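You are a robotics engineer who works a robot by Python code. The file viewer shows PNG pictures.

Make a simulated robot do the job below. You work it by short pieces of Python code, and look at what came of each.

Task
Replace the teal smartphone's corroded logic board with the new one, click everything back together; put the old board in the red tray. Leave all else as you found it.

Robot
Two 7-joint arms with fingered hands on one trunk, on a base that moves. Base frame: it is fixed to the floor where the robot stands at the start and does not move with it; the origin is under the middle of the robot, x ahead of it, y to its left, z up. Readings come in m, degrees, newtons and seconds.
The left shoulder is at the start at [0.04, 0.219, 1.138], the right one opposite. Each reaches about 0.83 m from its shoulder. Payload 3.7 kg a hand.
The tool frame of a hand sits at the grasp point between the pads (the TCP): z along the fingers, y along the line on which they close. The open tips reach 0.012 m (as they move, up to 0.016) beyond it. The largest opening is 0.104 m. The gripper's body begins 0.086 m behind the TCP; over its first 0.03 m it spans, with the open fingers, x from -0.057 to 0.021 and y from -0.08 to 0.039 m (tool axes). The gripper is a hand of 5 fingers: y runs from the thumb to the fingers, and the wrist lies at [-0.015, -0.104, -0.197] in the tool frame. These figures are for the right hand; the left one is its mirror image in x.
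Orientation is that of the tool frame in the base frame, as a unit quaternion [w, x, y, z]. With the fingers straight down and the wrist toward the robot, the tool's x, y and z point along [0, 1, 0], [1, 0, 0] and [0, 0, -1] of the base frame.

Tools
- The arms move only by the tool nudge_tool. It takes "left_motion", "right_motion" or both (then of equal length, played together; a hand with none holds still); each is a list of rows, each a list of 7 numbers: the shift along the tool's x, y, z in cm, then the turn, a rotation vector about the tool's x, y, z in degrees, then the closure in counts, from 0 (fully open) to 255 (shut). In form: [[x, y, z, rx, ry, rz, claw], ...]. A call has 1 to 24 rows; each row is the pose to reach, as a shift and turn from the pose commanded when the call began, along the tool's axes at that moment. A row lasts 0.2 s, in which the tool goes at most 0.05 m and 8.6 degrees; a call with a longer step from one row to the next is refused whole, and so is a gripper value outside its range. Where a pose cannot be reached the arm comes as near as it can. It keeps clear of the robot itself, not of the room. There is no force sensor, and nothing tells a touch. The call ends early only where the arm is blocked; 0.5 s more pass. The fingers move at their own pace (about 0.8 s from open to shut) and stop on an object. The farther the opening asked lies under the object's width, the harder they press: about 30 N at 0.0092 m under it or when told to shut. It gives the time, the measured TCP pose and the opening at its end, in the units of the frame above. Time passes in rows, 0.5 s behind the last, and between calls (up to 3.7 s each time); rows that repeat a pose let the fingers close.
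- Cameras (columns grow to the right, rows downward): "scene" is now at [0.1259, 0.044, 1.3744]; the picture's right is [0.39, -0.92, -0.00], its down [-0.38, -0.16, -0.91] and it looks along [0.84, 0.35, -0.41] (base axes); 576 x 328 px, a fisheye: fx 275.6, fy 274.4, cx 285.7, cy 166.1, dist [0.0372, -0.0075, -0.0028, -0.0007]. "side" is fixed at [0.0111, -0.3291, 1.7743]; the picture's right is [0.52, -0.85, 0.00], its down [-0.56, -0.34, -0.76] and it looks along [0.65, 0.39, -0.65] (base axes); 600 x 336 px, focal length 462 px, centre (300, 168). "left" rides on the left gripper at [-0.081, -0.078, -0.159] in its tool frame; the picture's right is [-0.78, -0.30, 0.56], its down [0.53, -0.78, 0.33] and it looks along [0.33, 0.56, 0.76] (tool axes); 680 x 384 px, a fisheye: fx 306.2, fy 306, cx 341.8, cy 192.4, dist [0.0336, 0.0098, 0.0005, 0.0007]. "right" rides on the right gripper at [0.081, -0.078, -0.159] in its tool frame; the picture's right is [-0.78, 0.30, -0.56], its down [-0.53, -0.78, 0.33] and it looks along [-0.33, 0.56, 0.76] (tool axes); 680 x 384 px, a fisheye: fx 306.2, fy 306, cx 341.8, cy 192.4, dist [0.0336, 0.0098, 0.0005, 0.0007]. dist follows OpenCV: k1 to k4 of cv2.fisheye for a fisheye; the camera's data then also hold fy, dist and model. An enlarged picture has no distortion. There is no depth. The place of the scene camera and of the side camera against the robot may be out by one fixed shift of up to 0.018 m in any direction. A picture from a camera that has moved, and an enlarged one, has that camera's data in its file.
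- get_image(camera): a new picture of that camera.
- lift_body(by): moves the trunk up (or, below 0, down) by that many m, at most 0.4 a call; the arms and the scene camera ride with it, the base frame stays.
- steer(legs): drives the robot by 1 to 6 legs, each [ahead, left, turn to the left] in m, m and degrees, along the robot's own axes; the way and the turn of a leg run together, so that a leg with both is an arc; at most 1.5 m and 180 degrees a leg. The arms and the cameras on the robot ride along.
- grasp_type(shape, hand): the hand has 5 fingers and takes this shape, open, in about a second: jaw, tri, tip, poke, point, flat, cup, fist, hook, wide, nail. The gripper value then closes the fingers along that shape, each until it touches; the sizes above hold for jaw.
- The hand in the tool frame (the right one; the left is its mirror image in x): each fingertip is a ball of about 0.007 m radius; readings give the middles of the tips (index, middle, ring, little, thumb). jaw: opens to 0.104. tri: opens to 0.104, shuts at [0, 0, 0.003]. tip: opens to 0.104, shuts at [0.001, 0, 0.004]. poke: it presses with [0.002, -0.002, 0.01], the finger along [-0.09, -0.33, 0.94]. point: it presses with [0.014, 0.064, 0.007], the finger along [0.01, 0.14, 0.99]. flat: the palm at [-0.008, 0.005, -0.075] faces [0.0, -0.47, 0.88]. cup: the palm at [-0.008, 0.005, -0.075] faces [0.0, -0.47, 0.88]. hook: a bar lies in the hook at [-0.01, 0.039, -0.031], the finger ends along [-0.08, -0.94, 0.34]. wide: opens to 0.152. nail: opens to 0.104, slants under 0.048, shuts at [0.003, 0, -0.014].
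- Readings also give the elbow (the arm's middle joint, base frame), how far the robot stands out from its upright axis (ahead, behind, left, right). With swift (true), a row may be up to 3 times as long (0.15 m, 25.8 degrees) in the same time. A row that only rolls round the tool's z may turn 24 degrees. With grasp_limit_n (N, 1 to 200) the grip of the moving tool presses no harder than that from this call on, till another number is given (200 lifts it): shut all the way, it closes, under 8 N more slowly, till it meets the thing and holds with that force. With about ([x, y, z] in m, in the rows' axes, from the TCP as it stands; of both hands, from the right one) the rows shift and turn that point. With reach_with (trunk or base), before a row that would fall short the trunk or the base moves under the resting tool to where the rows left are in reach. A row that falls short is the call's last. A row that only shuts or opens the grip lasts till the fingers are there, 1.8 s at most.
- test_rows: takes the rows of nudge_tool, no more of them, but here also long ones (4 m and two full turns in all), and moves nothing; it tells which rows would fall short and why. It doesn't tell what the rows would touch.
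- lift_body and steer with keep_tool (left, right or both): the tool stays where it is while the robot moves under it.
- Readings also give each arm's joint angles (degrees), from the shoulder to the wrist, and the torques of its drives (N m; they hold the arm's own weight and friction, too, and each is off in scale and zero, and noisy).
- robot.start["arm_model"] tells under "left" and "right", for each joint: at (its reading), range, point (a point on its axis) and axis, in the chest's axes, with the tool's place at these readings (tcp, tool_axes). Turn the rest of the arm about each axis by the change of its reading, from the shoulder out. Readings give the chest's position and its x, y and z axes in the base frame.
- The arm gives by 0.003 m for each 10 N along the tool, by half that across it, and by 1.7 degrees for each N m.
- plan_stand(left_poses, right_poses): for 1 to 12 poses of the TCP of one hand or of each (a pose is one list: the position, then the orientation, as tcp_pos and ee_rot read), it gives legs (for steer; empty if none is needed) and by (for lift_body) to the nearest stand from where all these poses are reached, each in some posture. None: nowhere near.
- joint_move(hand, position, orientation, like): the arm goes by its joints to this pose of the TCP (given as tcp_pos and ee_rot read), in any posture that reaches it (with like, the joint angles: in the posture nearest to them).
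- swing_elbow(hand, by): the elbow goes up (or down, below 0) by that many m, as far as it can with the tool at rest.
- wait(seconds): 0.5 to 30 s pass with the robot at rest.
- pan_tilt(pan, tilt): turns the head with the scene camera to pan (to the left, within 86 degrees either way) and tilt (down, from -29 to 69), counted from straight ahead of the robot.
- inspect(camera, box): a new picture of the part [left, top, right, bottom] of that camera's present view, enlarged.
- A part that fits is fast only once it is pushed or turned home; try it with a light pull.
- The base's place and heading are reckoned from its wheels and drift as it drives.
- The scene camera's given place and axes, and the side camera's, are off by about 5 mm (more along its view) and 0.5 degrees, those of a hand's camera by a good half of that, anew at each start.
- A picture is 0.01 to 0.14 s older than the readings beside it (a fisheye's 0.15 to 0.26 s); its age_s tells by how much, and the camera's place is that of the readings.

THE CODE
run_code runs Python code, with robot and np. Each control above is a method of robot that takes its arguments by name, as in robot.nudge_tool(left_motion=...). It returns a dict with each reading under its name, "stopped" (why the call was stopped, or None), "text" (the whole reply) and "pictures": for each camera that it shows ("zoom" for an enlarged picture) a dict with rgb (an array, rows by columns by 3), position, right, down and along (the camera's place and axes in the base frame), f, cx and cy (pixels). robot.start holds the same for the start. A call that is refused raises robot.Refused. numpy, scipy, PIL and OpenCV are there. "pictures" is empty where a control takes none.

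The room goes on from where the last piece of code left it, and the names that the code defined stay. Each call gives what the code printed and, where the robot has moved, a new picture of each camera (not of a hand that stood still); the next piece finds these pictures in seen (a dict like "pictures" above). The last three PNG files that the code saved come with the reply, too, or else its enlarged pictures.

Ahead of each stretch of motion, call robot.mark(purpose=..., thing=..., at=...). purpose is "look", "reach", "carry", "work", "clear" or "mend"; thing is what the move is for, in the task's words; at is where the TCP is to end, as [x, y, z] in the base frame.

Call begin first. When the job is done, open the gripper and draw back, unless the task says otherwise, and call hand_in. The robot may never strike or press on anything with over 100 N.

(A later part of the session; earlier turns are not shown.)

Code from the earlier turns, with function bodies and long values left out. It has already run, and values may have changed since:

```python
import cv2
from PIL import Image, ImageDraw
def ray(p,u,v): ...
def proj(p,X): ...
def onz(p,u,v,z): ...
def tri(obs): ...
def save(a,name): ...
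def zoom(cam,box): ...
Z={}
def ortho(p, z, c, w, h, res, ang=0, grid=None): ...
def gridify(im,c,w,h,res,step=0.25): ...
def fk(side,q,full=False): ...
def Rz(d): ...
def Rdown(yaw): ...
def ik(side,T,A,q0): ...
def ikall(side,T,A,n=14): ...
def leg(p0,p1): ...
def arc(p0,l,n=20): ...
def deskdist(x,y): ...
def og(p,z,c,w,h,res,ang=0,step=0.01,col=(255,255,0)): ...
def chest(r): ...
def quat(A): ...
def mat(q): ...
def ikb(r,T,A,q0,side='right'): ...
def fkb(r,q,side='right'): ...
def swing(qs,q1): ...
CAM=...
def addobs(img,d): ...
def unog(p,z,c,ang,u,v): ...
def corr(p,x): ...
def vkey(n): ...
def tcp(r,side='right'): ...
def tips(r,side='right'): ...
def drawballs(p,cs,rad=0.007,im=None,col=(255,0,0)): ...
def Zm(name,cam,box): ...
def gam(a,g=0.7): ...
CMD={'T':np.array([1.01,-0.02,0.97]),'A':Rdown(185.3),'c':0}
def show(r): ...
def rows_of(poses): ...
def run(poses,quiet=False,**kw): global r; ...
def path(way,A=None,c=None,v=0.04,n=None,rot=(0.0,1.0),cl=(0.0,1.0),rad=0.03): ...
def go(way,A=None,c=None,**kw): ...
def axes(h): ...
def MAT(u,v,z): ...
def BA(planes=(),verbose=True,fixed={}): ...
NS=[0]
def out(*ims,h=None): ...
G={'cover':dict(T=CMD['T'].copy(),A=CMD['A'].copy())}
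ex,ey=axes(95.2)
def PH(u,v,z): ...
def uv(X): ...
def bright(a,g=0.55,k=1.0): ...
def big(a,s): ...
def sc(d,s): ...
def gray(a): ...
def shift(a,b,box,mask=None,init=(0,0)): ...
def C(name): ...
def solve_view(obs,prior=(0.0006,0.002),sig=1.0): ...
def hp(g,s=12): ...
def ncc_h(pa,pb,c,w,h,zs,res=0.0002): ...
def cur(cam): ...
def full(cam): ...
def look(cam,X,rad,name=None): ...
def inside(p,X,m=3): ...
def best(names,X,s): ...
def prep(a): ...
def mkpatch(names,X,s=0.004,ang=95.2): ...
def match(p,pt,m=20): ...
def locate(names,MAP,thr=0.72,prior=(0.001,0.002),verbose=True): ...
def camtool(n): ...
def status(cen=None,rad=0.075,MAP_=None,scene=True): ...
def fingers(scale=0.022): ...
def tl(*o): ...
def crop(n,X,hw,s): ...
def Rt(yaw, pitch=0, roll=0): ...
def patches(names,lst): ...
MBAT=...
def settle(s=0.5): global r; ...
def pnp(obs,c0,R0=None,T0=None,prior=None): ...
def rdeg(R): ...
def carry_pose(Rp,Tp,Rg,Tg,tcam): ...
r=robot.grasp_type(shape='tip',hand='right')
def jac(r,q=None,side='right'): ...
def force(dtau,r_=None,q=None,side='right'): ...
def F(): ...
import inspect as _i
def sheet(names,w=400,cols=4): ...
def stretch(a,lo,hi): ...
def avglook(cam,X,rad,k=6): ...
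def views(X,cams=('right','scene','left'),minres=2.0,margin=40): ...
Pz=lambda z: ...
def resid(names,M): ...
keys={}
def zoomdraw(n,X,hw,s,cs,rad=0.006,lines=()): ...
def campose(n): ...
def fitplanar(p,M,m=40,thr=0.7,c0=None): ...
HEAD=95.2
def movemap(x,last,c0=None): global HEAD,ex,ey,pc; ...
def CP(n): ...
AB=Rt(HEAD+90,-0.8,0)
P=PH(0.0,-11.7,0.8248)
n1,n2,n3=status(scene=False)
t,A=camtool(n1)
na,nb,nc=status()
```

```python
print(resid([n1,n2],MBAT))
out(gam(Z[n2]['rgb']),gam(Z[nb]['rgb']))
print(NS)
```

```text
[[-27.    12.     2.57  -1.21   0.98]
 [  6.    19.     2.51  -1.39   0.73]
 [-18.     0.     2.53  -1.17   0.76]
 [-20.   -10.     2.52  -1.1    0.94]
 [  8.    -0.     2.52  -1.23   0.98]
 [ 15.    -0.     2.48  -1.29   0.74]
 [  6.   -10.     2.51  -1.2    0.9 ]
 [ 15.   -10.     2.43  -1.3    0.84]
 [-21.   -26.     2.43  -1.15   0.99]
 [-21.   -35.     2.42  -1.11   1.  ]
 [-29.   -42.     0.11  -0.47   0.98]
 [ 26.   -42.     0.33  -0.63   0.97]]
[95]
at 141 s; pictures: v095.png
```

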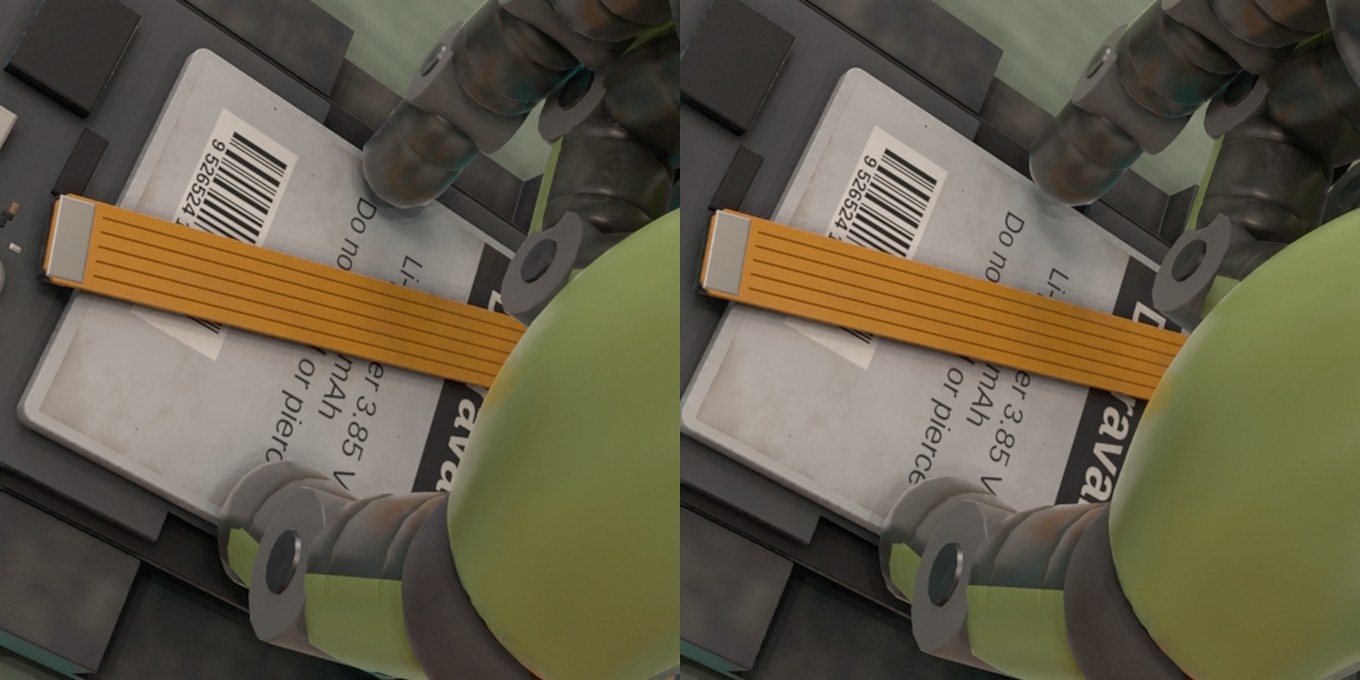

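```python
f_=lambda n:stretch(og(CP(n),0.8189,PH(-1.7,-15,0),0.07,0.075,0.0001,HEAD,0.005),10,190)
out(f_(n2),f_(nb))
print(n1,n2,nb,[ (k,Z[k]['age_s']) for k in (n1,n2,nb)])
def resid2(names,M,m=20):
    o=[]
    for pt in M:
        for n in sorted(names,key=lambda n:-Z[n]['f']):
            p=CP(n)
            if not inside(p,np.array([pt['X']+[a*0.006,b*0.006,0] for a in(-1,1) for b in(-1,1)])): continue
            mm=match(p,pt,m)
            if mm and mm[1]>0.7: d=mm[0]-pt['X'];o.append(np.r_[uv(pt['X'])[:2],round(d@ex*1000,2),round(d@ey*1000,2),round(mm[1],2)])
            break
    return np.array(o)
COR=[p for p in MBAT if uv(p['X'])[1]<-41];LAB=[p for p in MBAT if -41<uv(p['X'])[1]<5]
for kk,ns in keys.items():
    if int(ns[0][1:])>305: continue
    a=resid2(ns,COR);b=resid2(ns,LAB)
    print(ns[0],'corners',a[:,2:4].tolist() if len(a) else None,'label',np.round(np.median(b[:,2:4],0),2) if len(b) else None)
```

```text
z326 z327 z334 [('z326', 0.228), ('z327', 0.229), ('z334', 0.245)]
z144 corners None label [0.01 0.23]
z150 corners [[-0.38, -0.2], [-0.19, -0.26]] label [-0.23  0.42]
z153 corners [[-0.35, -0.2], [-0.11, -0.21]] label [-0.18  0.36]
z160 corners [[-0.29, -0.21], [-0.1, -0.2]] label [-0.15  0.42]
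z167 corners [[0.11, -0.25], [0.26, -0.15]] label [0.19 0.37]
z174 corners [[0.31, -0.17], [0.29, -0.24]] label [0.22 0.2 ]
z181 corners None label [0.3  0.33]
z190 corners None label [ 0.21 -0.57]
z193 corners None label [0.21 0.13]
z194 corners None label [0.21 0.31]
z208 corners None label [ 0.19 -1.55]
z217 corners [[0.26, -0.11], [0.29, -0.45]] label [0.26 0.3 ]
z226 corners [[0.23, 0.0], [0.4, -0.18]] label [0.25 0.33]
z233 corners [[-0.22, -0.05], [-0.03, -0.16]] label [-0.16  0.4 ]
z240 corners [[-0.53, -0.15], [-0.23, -0.33]] label [-0.24  0.41]
z243 corners [[-0.3, -0.23], [-0.12, -0.37]] label [-0.29  0.09]
z254 corners [[-0.36, -0.44], [-0.2, -0.58]] label [-0.31 -0.06]
z261 corners [[-0.27, -0.23], [-0.15, -0.35]] label [-0.29  0.14]
z268 corners [[-0.28, -0.22], [-0.25, -0.45]] label [-0.3   0.14]
z275 corners [[-0.44, -0.4], [-0.24, -0.39]] label [-0.31  0.22]
z278 corners [[0.31, -0.02], [0.47, -0.15]] label [0.27 0.33]
z299 corners [[0.15, -0.29], [0.31, -0.31]] label [0.28 0.38]
z302 corners [[-0.48, -0.21], [-0.28, -0.32]] label [-0.31  0.36]
at 141 s; pictures: v096.png
```

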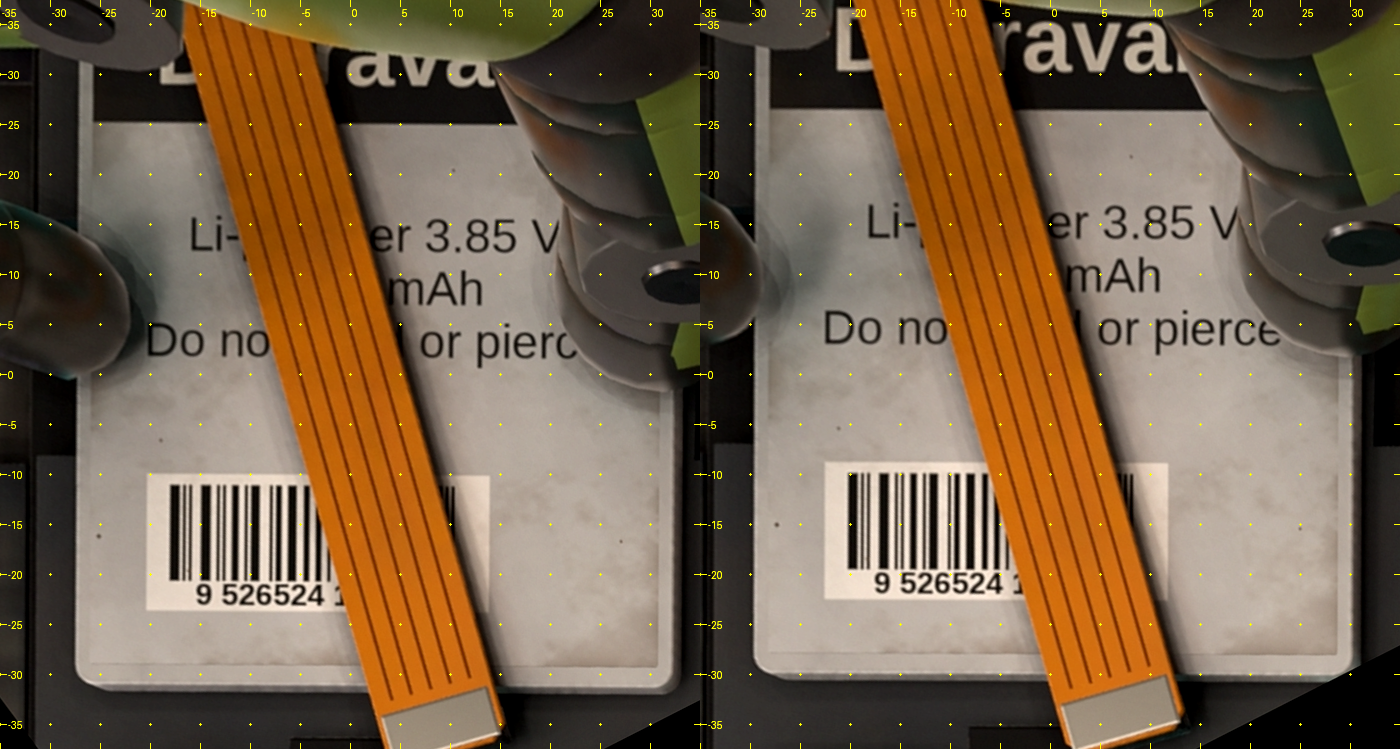

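```python
ims=[]
for n in ['z136','z196','z203','z211','z220','z229','z236','z257','z264','z284',nc]:
    if n not in Z: print('no',n);continue
    a=Image.fromarray(stretch(og(CP(n),0.8195,PH(-2,-10,0),0.07,0.11,0.0002,HEAD,0.01),5,170));ImageDraw.Draw(a).text((30,20),n,fill=(0,255,255));ims.append(np.array(a))
while len(ims)<12: ims.append(np.zeros_like(ims[0]))
out(np.vstack([np.hstack(ims[:6]),np.hstack(ims[6:12])]))
```

```text
at 141 s; pictures: none, as the robot has not moved
```

```python
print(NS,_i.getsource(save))
out(np.hstack(ims[:6]));out(np.hstack(ims[6:12]))
```

```text
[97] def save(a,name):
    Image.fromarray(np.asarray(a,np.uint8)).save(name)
at 141 s; pictures: none, as the robot has not moved
```

```python
def out(*ims,h=None):
    ims=[np.asarray(i) for i in ims]
    if len(ims)>1:
        h=h or max(i.shape[0] for i in ims); ims=[i if i.shape[0]==h else cv2.resize(i,(int(i.shape[1]*h/i.shape[0]),h),interpolation=cv2.INTER_CUBIC) for i in ims]
    a=np.hstack(ims);s=1920/max(a.shape[:2])
    if s<1: a=cv2.resize(a,None,fx=s,fy=s,interpolation=cv2.INTER_AREA);print('scaled by',round(s,4))
    NS[0]+=1; save(a,'v%03d.png'%NS[0])
out(np.vstack([np.hstack(ims[i:i+4]) for i in(0,4,8)]))
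```

```text
at 141 s; pictures: v100.png
```

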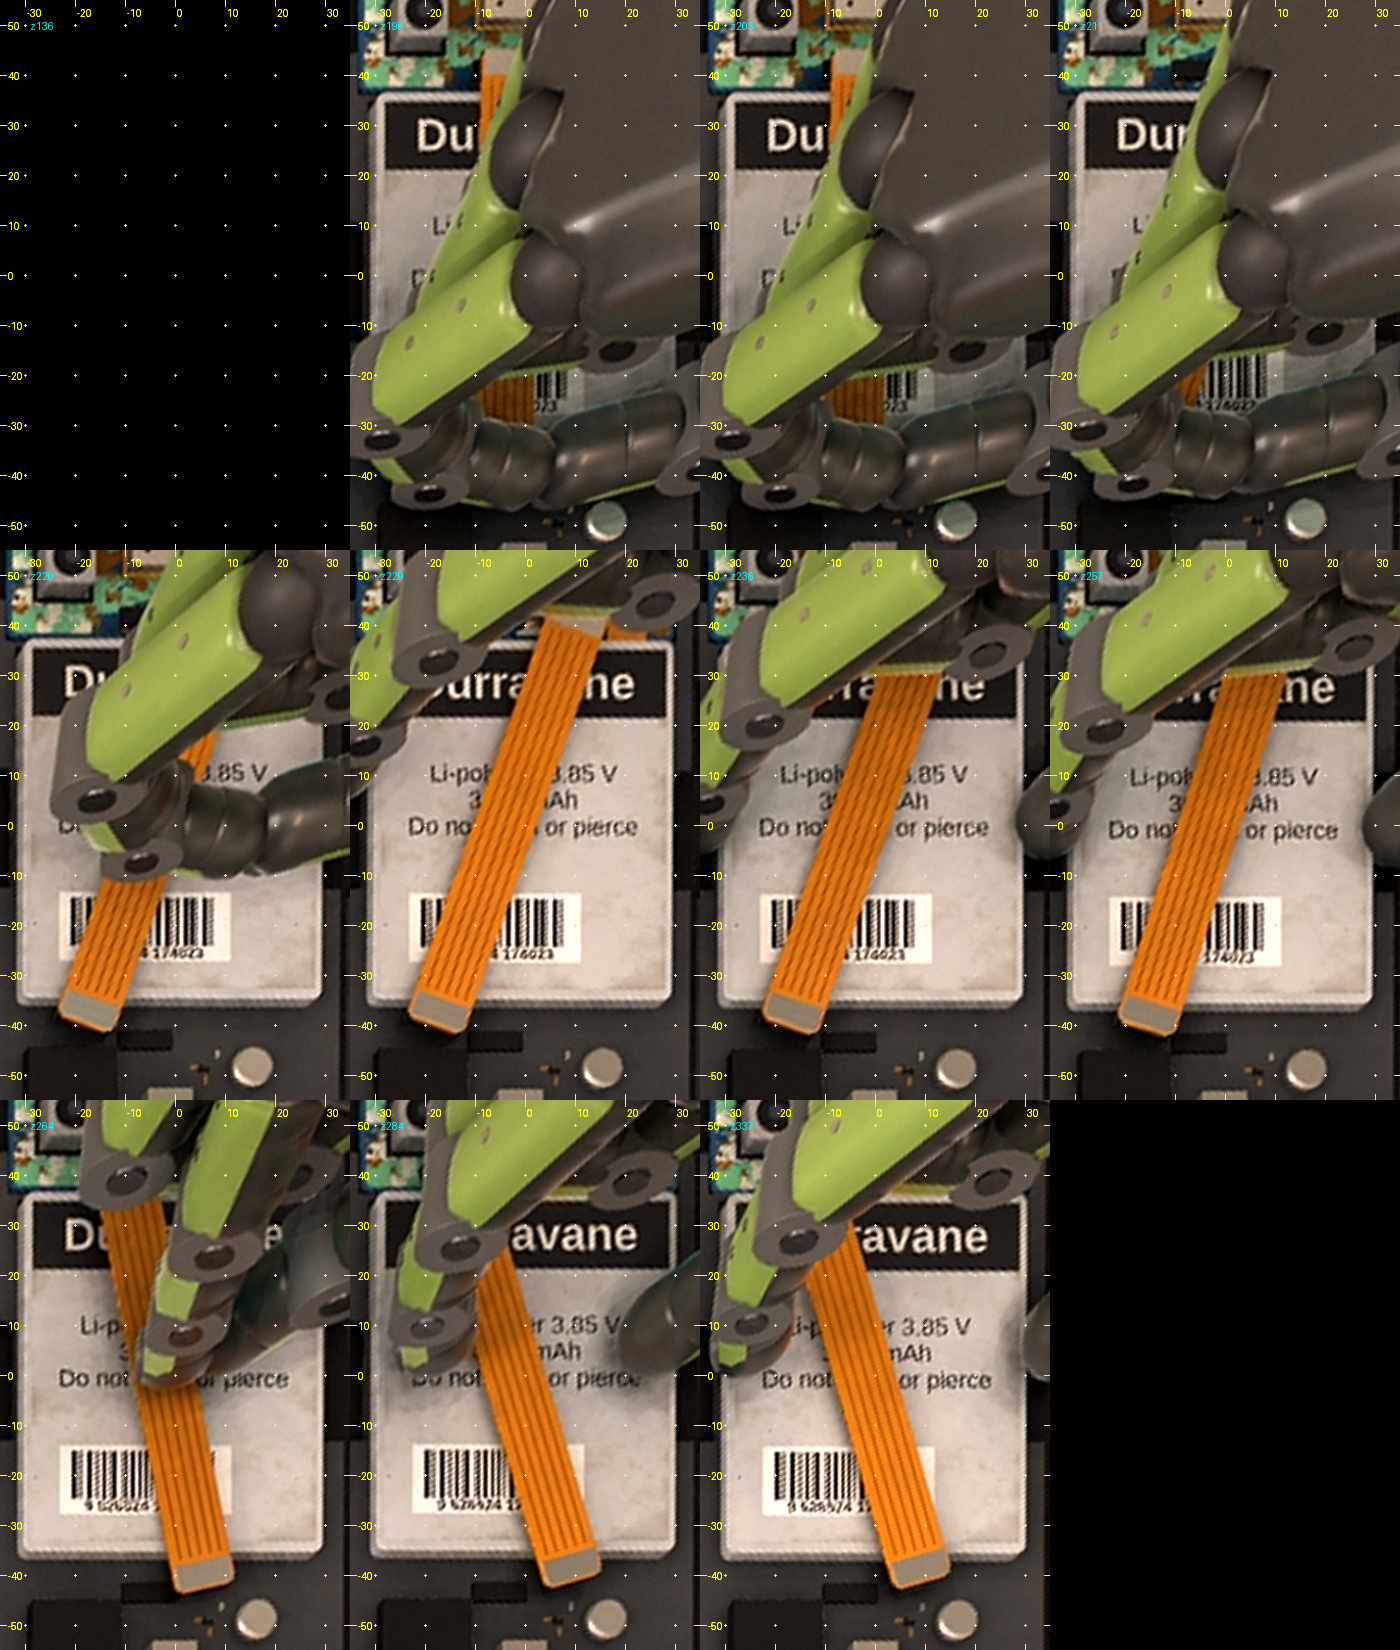

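```python
ims=[]
for n in ['z190','z194','z208','z217','z226','z243','z261','z268','z278',na]:
    a=Image.fromarray(stretch(og(CP(n),0.8197,PH(-5.5,-9.6,0),0.07,0.11,0.0002,HEAD,0.01),5,170));ImageDraw.Draw(a).text((30,20),n,fill=(0,255,255));ims.append(np.array(a))
out(np.vstack([np.hstack(ims[i:i+5]) for i in(0,5)]))
out(gam(Z['z198']['rgb']),gam(Z['z209']['rgb']))
out(gam(Z['z215']['rgb']),gam(Z['z224']['rgb']))
```

```text
at 141 s; pictures: v101.png, v102.png, v103.png
```

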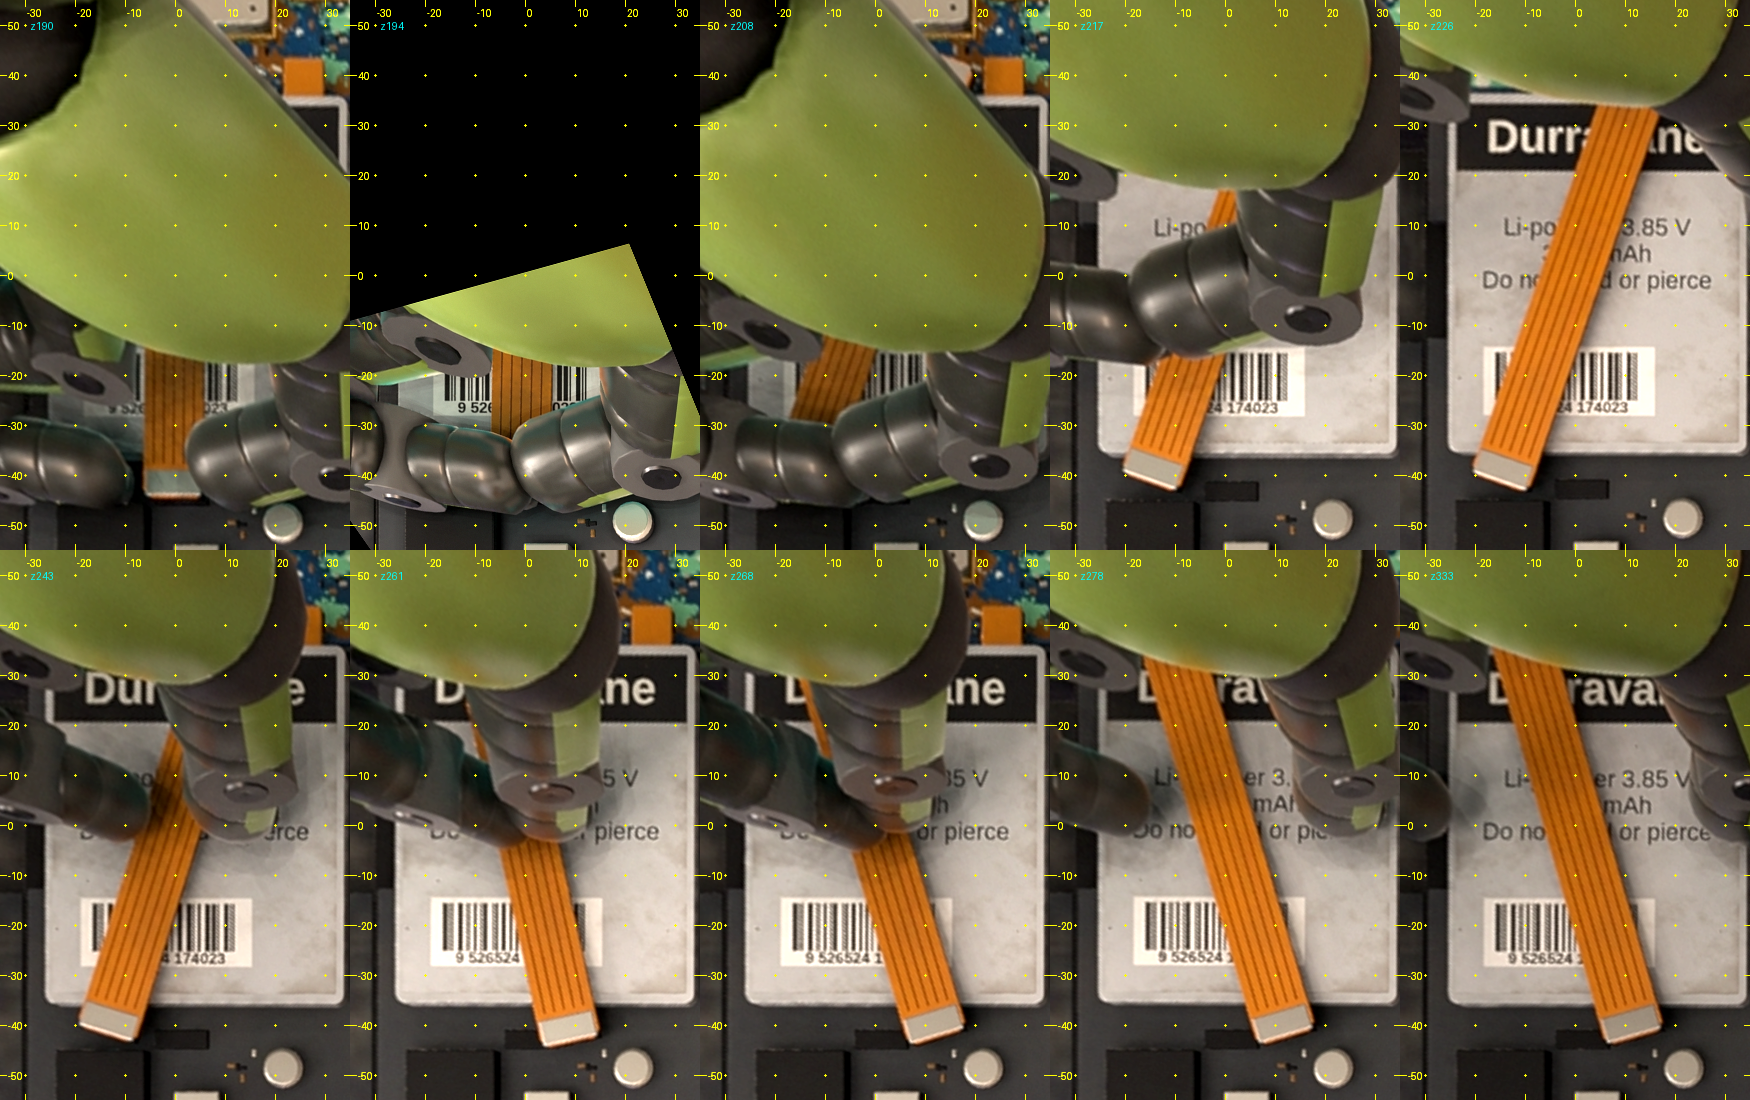

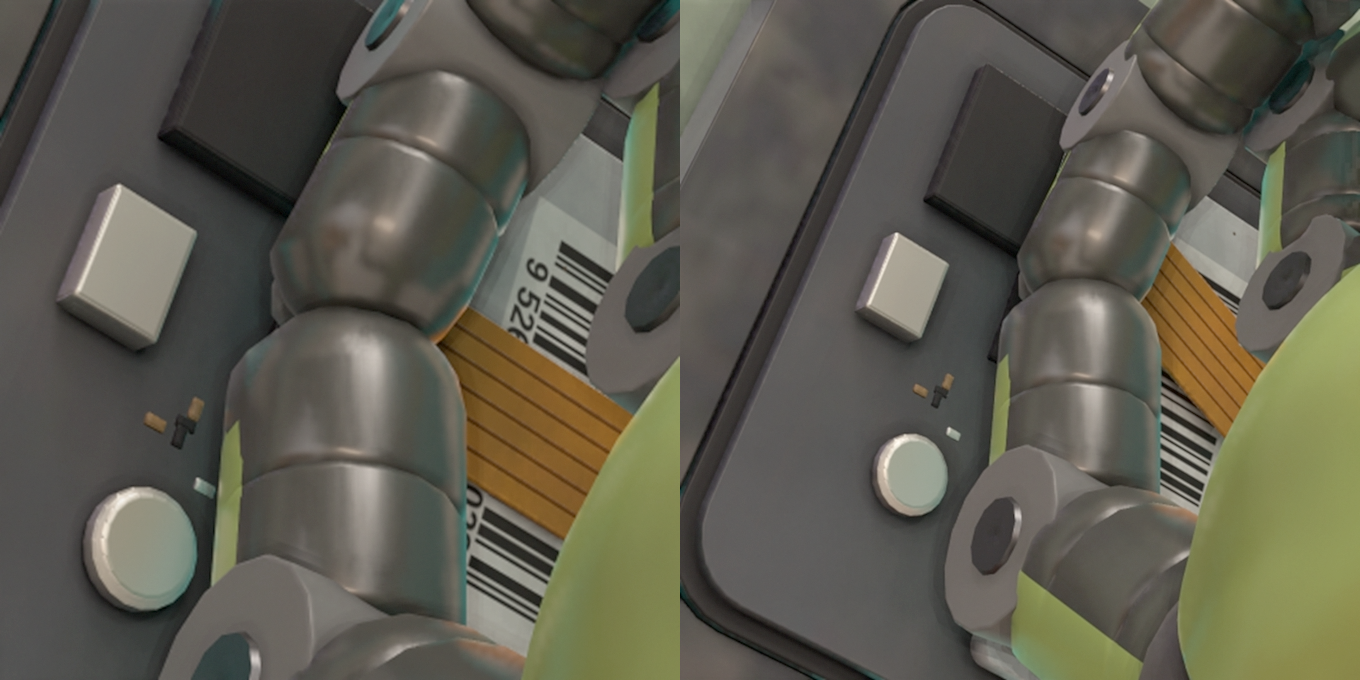

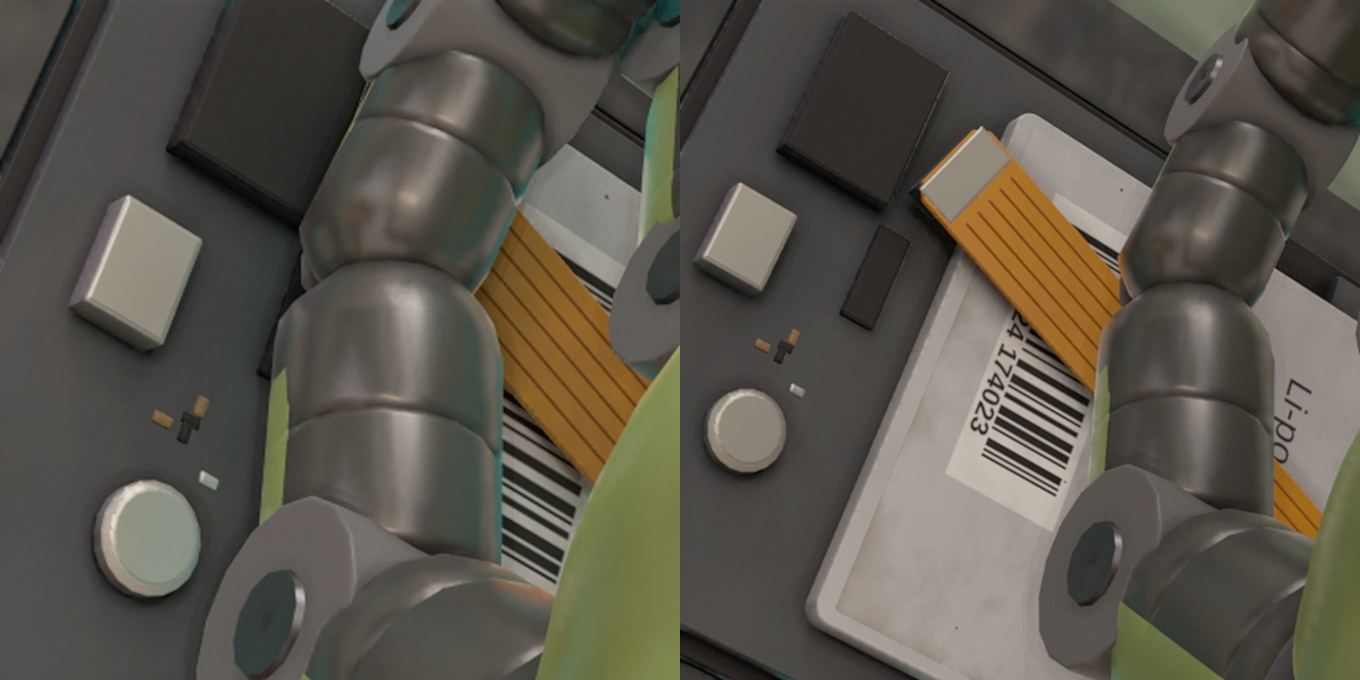

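```python
def orange(a):
    a=a.astype(float);return np.clip((a[...,0]-a[...,2])/(a.sum(-1)+30)*3,0,1.5)
def flexline(n,z=0.8197,vr=(-36,30),res=0.0001):
    a=ortho(CP(n),z,PH(-5.5,-9.6,0),0.06,0.1,res,HEAD);o=cv2.GaussianBlur(orange(a),(0,0),1);H,W=o.shape;pts=[]
    for v in np.arange(vr[0],vr[1],1.0):
        row=o[int(H/2-v/1000/res)];m=row>0.55
        idx=np.where(m)[0]
        if len(idx)<60: continue
        w=(idx[-1]-idx[0])*res*1000
        if 11.3<w<13.8 and len(idx)>0.8*(idx[-1]-idx[0]): pts.append((v,(idx[0]-W/2)*res*1000,(idx[-1]-W/2)*res*1000))
    pts=np.array(pts)
    if len(pts)<6: return None
    c=np.polyfit(pts[:,0],(pts[:,1]+pts[:,2])/2,1)
    return dict(n=len(pts),v=(pts[0,0],pts[-1,0]),ang=round(float(-np.degrees(np.arctan(c[0]))),2),u0=round(float(c[1]),2),w=round(float(np.median(pts[:,2]-pts[:,1])*np.cos(np.arctan(c[0]))),2))
for n in ['z140','z190','z208','z217','z226','z227','z229','z233','z236','z243','z254','z257','z261','z268','z275','z278','z284','z299','z302','z305','z312',na,nb,nc]:
    print(n,CAM[n],flexline(n))
```

```text
z140 scene {'n': 53, 'v': (np.float64(-36.0), np.float64(29.0)), 'ang': -0.23, 'u0': -0.24, 'w': 12.3}
z190 right {'n': 11, 'v': (np.float64(-28.0), np.float64(-18.0)), 'ang': 0.1, 'u0': -0.22, 'w': 11.7}
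z208 right None
z217 right {'n': 16, 'v': (np.float64(-34.0), np.float64(-18.0)), 'ang': -18.64, 'u0': -0.93, 'w': 12.51}
z226 right {'n': 56, 'v': (np.float64(-35.0), np.float64(29.0)), 'ang': -19.06, 'u0': -0.65, 'w': 12.48}
z227 right {'n': 65, 'v': (np.float64(-35.0), np.float64(29.0)), 'ang': -19.11, 'u0': -0.68, 'w': 12.47}
z229 scene {'n': 43, 'v': (np.float64(-34.0), np.float64(20.0)), 'ang': -19.32, 'u0': -0.66, 'w': 12.46}
z233 right {'n': 55, 'v': (np.float64(-35.0), np.float64(25.0)), 'ang': -18.92, 'u0': -0.71, 'w': 12.49}
z236 scene {'n': 45, 'v': (np.float64(-35.0), np.float64(20.0)), 'ang': -19.09, 'u0': 0.02, 'w': 12.47}
z243 right {'n': 33, 'v': (np.float64(-35.0), np.float64(1.0)), 'ang': -17.41, 'u0': -0.61, 'w': 12.4}
z254 right {'n': 54, 'v': (np.float64(-35.0), np.float64(24.0)), 'ang': -17.26, 'u0': -0.7, 'w': 12.51}
z257 scene {'n': 42, 'v': (np.float64(-35.0), np.float64(20.0)), 'ang': -17.45, 'u0': 0.09, 'w': 12.5}
z261 right {'n': 33, 'v': (np.float64(-36.0), np.float64(-4.0)), 'ang': 12.09, 'u0': 0.01, 'w': 12.12}
z268 right {'n': 32, 'v': (np.float64(-36.0), np.float64(-5.0)), 'ang': 16.42, 'u0': 0.08, 'w': 12.28}
z275 right {'n': 60, 'v': (np.float64(-36.0), np.float64(28.0)), 'ang': 15.86, 'u0': 0.13, 'w': 12.41}
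z278 right {'n': 49, 'v': (np.float64(-35.0), np.float64(13.0)), 'ang': 16.47, 'u0': -0.05, 'w': 12.37}
z284 scene {'n': 32, 'v': (np.float64(-35.0), np.float64(8.0)), 'ang': 16.03, 'u0': 0.97, 'w': 12.73}
z299 right {'n': 61, 'v': (np.float64(-36.0), np.float64(28.0)), 'ang': 15.63, 'u0': 0.19, 'w': 12.42}
z302 right {'n': 58, 'v': (np.float64(-36.0), np.float64(25.0)), 'ang': 16.33, 'u0': 0.03, 'w': 12.38}
z305 scene {'n': 45, 'v': (np.float64(-36.0), np.float64(23.0)), 'ang': 16.04, 'u0': 0.98, 'w': 12.69}
z312 right {'n': 59, 'v': (np.float64(-36.0), np.float64(29.0)), 'ang': 16.02, 'u0': -0.04, 'w': 12.4}
z333 right {'n': 58, 'v': (np.float64(-36.0), np.float64(25.0)), 'ang': 15.98, 'u0': -0.01, 'w': 12.4}
z334 right {'n': 62, 'v': (np.float64(-36.0), np.float64(29.0)), 'ang': 16.05, 'u0': 0.01, 'w': 12.4}
z337 scene {'n': 40, 'v': (np.float64(-36.0), np.float64(21.0)), 'ang': 15.6, 'u0': 1.01, 'w': 12.62}
at 141 s; pictures: none, as the robot has not moved
```

```python
s1=full('scene');s2=full('side')
out(big(gam(Z[s1]['rgb']),3));out(big(gam(Z[s2]['rgb']),3))
print([(j['range'],j['at']) for j in robot.start['arm_model']['right']['joints']] if 'joints' in robot.start['arm_model']['right'] else robot.start['arm_model']['right'])
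q=np.array(r['right_joint angles'])
for yaw in [195,205,215,225,240,255,273]:
    res=ikb(r,PH(5,22,0.811),Rt(yaw,-5,0),q);print(yaw,res)
    q=res[0]
```

```text
{'at': [74.62, 37.74, -62.31, 115.28, -129.42, 97.79, -115.46], 'range': [[-66.0, 170.0], [-23.0, 147.0], [-147.0, 147.0], [2.0, 144.0], [-164.0, 164.0], [-115.0, 115.0], [-172.0, 172.0]], 'point': [[0.038, -0.1512, 0.0006], [0.038, -0.2197, 0.0005], [0.1105, -0.278, -0.0193], [0.2928, -0.3999, -0.0595], [0.3363, -0.3212, -0.0264], [0.3876, -0.1431, 0.0464], [0.4208, -0.1431, 0.0025]], 'axis': [[0.0, -1.0, -0.0005], [-0.2635, 0.0005, -0.9647], [0.7628, -0.612, -0.2087], [-0.0411, -0.3679, 0.9289], [0.2578, 0.8944, 0.3656], [-0.7196, 0.4302, -0.545], [0.6039, 0.0003, -0.7971]], 'slides': [False, False, False, False, False, False, False], 'tcp': [0.4926, -0.128, -0.1506], 'tool_axes': [[0.0001, 1.0, 0.0004], [1.0, -0.0001, 0.0026], [0.0026, 0.0004, -1.0]]}
195 (array([ 59.2091,  51.6603, -61.7436,  59.7529, 114.2267, -87.753 , -97.2707]), np.float64(0.0003285643743384001), np.float64(27.24701826967356))
205 (array([  64.8705,   48.1299,  -69.5131,   53.236 ,  116.2398,  -93.3987, -107.1347]), np.float64(0.0004593478574353517), np.float64(21.601272597566478))
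215 (array([  69.3044,   44.1027,  -76.4012,   46.9694,  117.2034,  -98.7607, -116.9747]), np.float64(0.0006480206375547212), np.float64(16.23930527790992))
225 (array([  72.574 ,   39.8504,  -82.3601,   41.2028,  117.0911, -103.6527, -126.8327]), np.float64(0.0009229262245985818), np.float64(11.347295357240853))
240 (array([  75.7308,   33.8155,  -89.7384,   34.4126,  115.0471, -109.5931, -141.431 ]), np.float64(0.0015287616935329585), np.float64(5.406911781582792))
255 (array([  77.7158,   29.4218,  -95.9866,   31.7414,  111.7055, -113.0999, -154.8556]), np.float64(0.002085615375381696), np.float64(1.900139350181533))
273 (array([  80.0493,   27.3118, -103.0456,   35.6273,  107.6635, -113.7923, -167.93  ]), np.float64(0.0020426330156456964), np.float64(1.2076994105638335))
at 141 s; pictures: v104.png, v105.png
```

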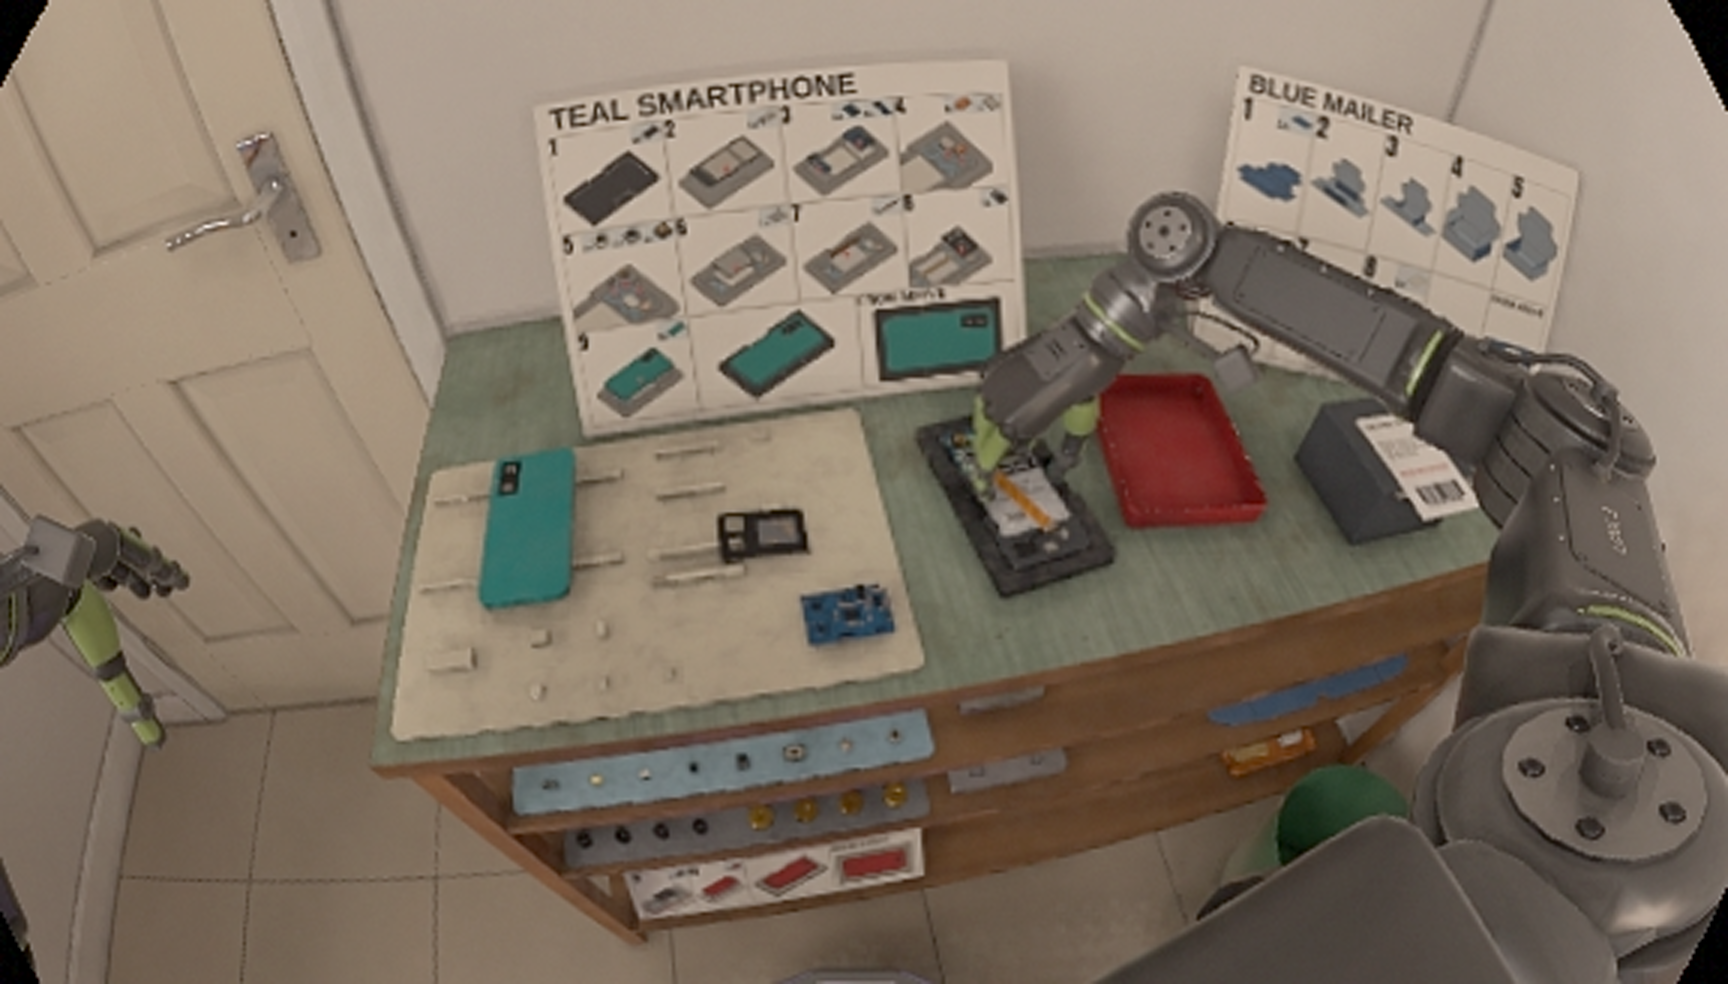

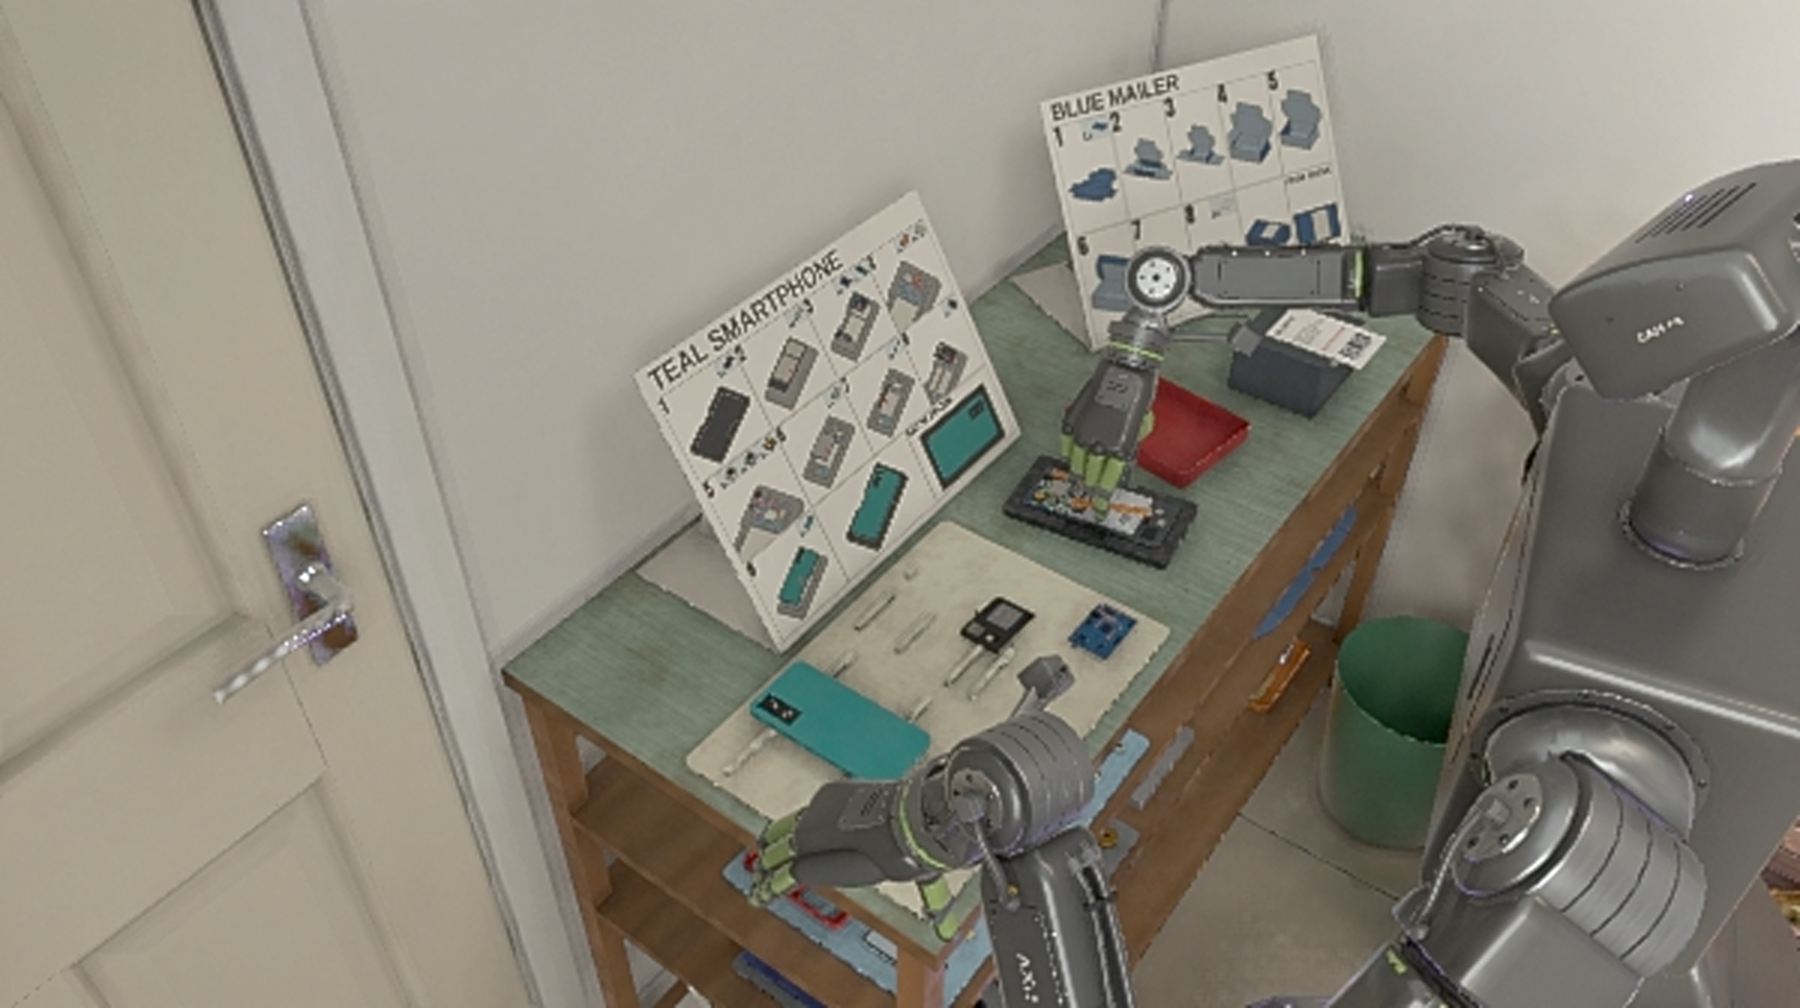

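```python
CARD={}
for k,a,b in [('TL',(534,106),(636,372)),('TR',(1007,60),(917,191)),('BL',(585,437),(781,650))]:
    X,e=tri([(C(s1),a[0]/3-.33,a[1]/3-.33),(C(s2),b[0]/3-.33,b[1]/3-.33)]);CARD[k]=X;print(k,X,e)
CARD['BR']=CARD['BL']+CARD['TR']-CARD['TL'];print(CARD['BR'],onz(C(s2),1022/3,436/3,0.801))
ims=[]
for box in [(222,68,272,108),(262,62,312,102),(258,30,308,70),(296,28,346,68)]:
    a=np.mean([robot.inspect(camera='scene',box=list(box))['pictures']['zoom']['rgb'] for _ in range(2)],0).astype(np.uint8);ims.append(big(gam(a),1.5))
print([i.shape for i in ims])
out(np.vstack([np.hstack(ims[:2]),np.hstack(ims[2:])]))
```

```text
TL [0.7358 0.3798 1.0756] [3.0, 3.0]
TR [1.142  0.338  1.0775] [2.7, 2.7]
BL [0.7219 0.2332 0.8198] [2.5, 2.5]
[1.1281 0.1914 0.8216] [1.1557 0.202  0.801 ]
[(864, 864, 3), (864, 864, 3), (864, 864, 3), (864, 864, 3)]
at 141 s; pictures: v106.png
```

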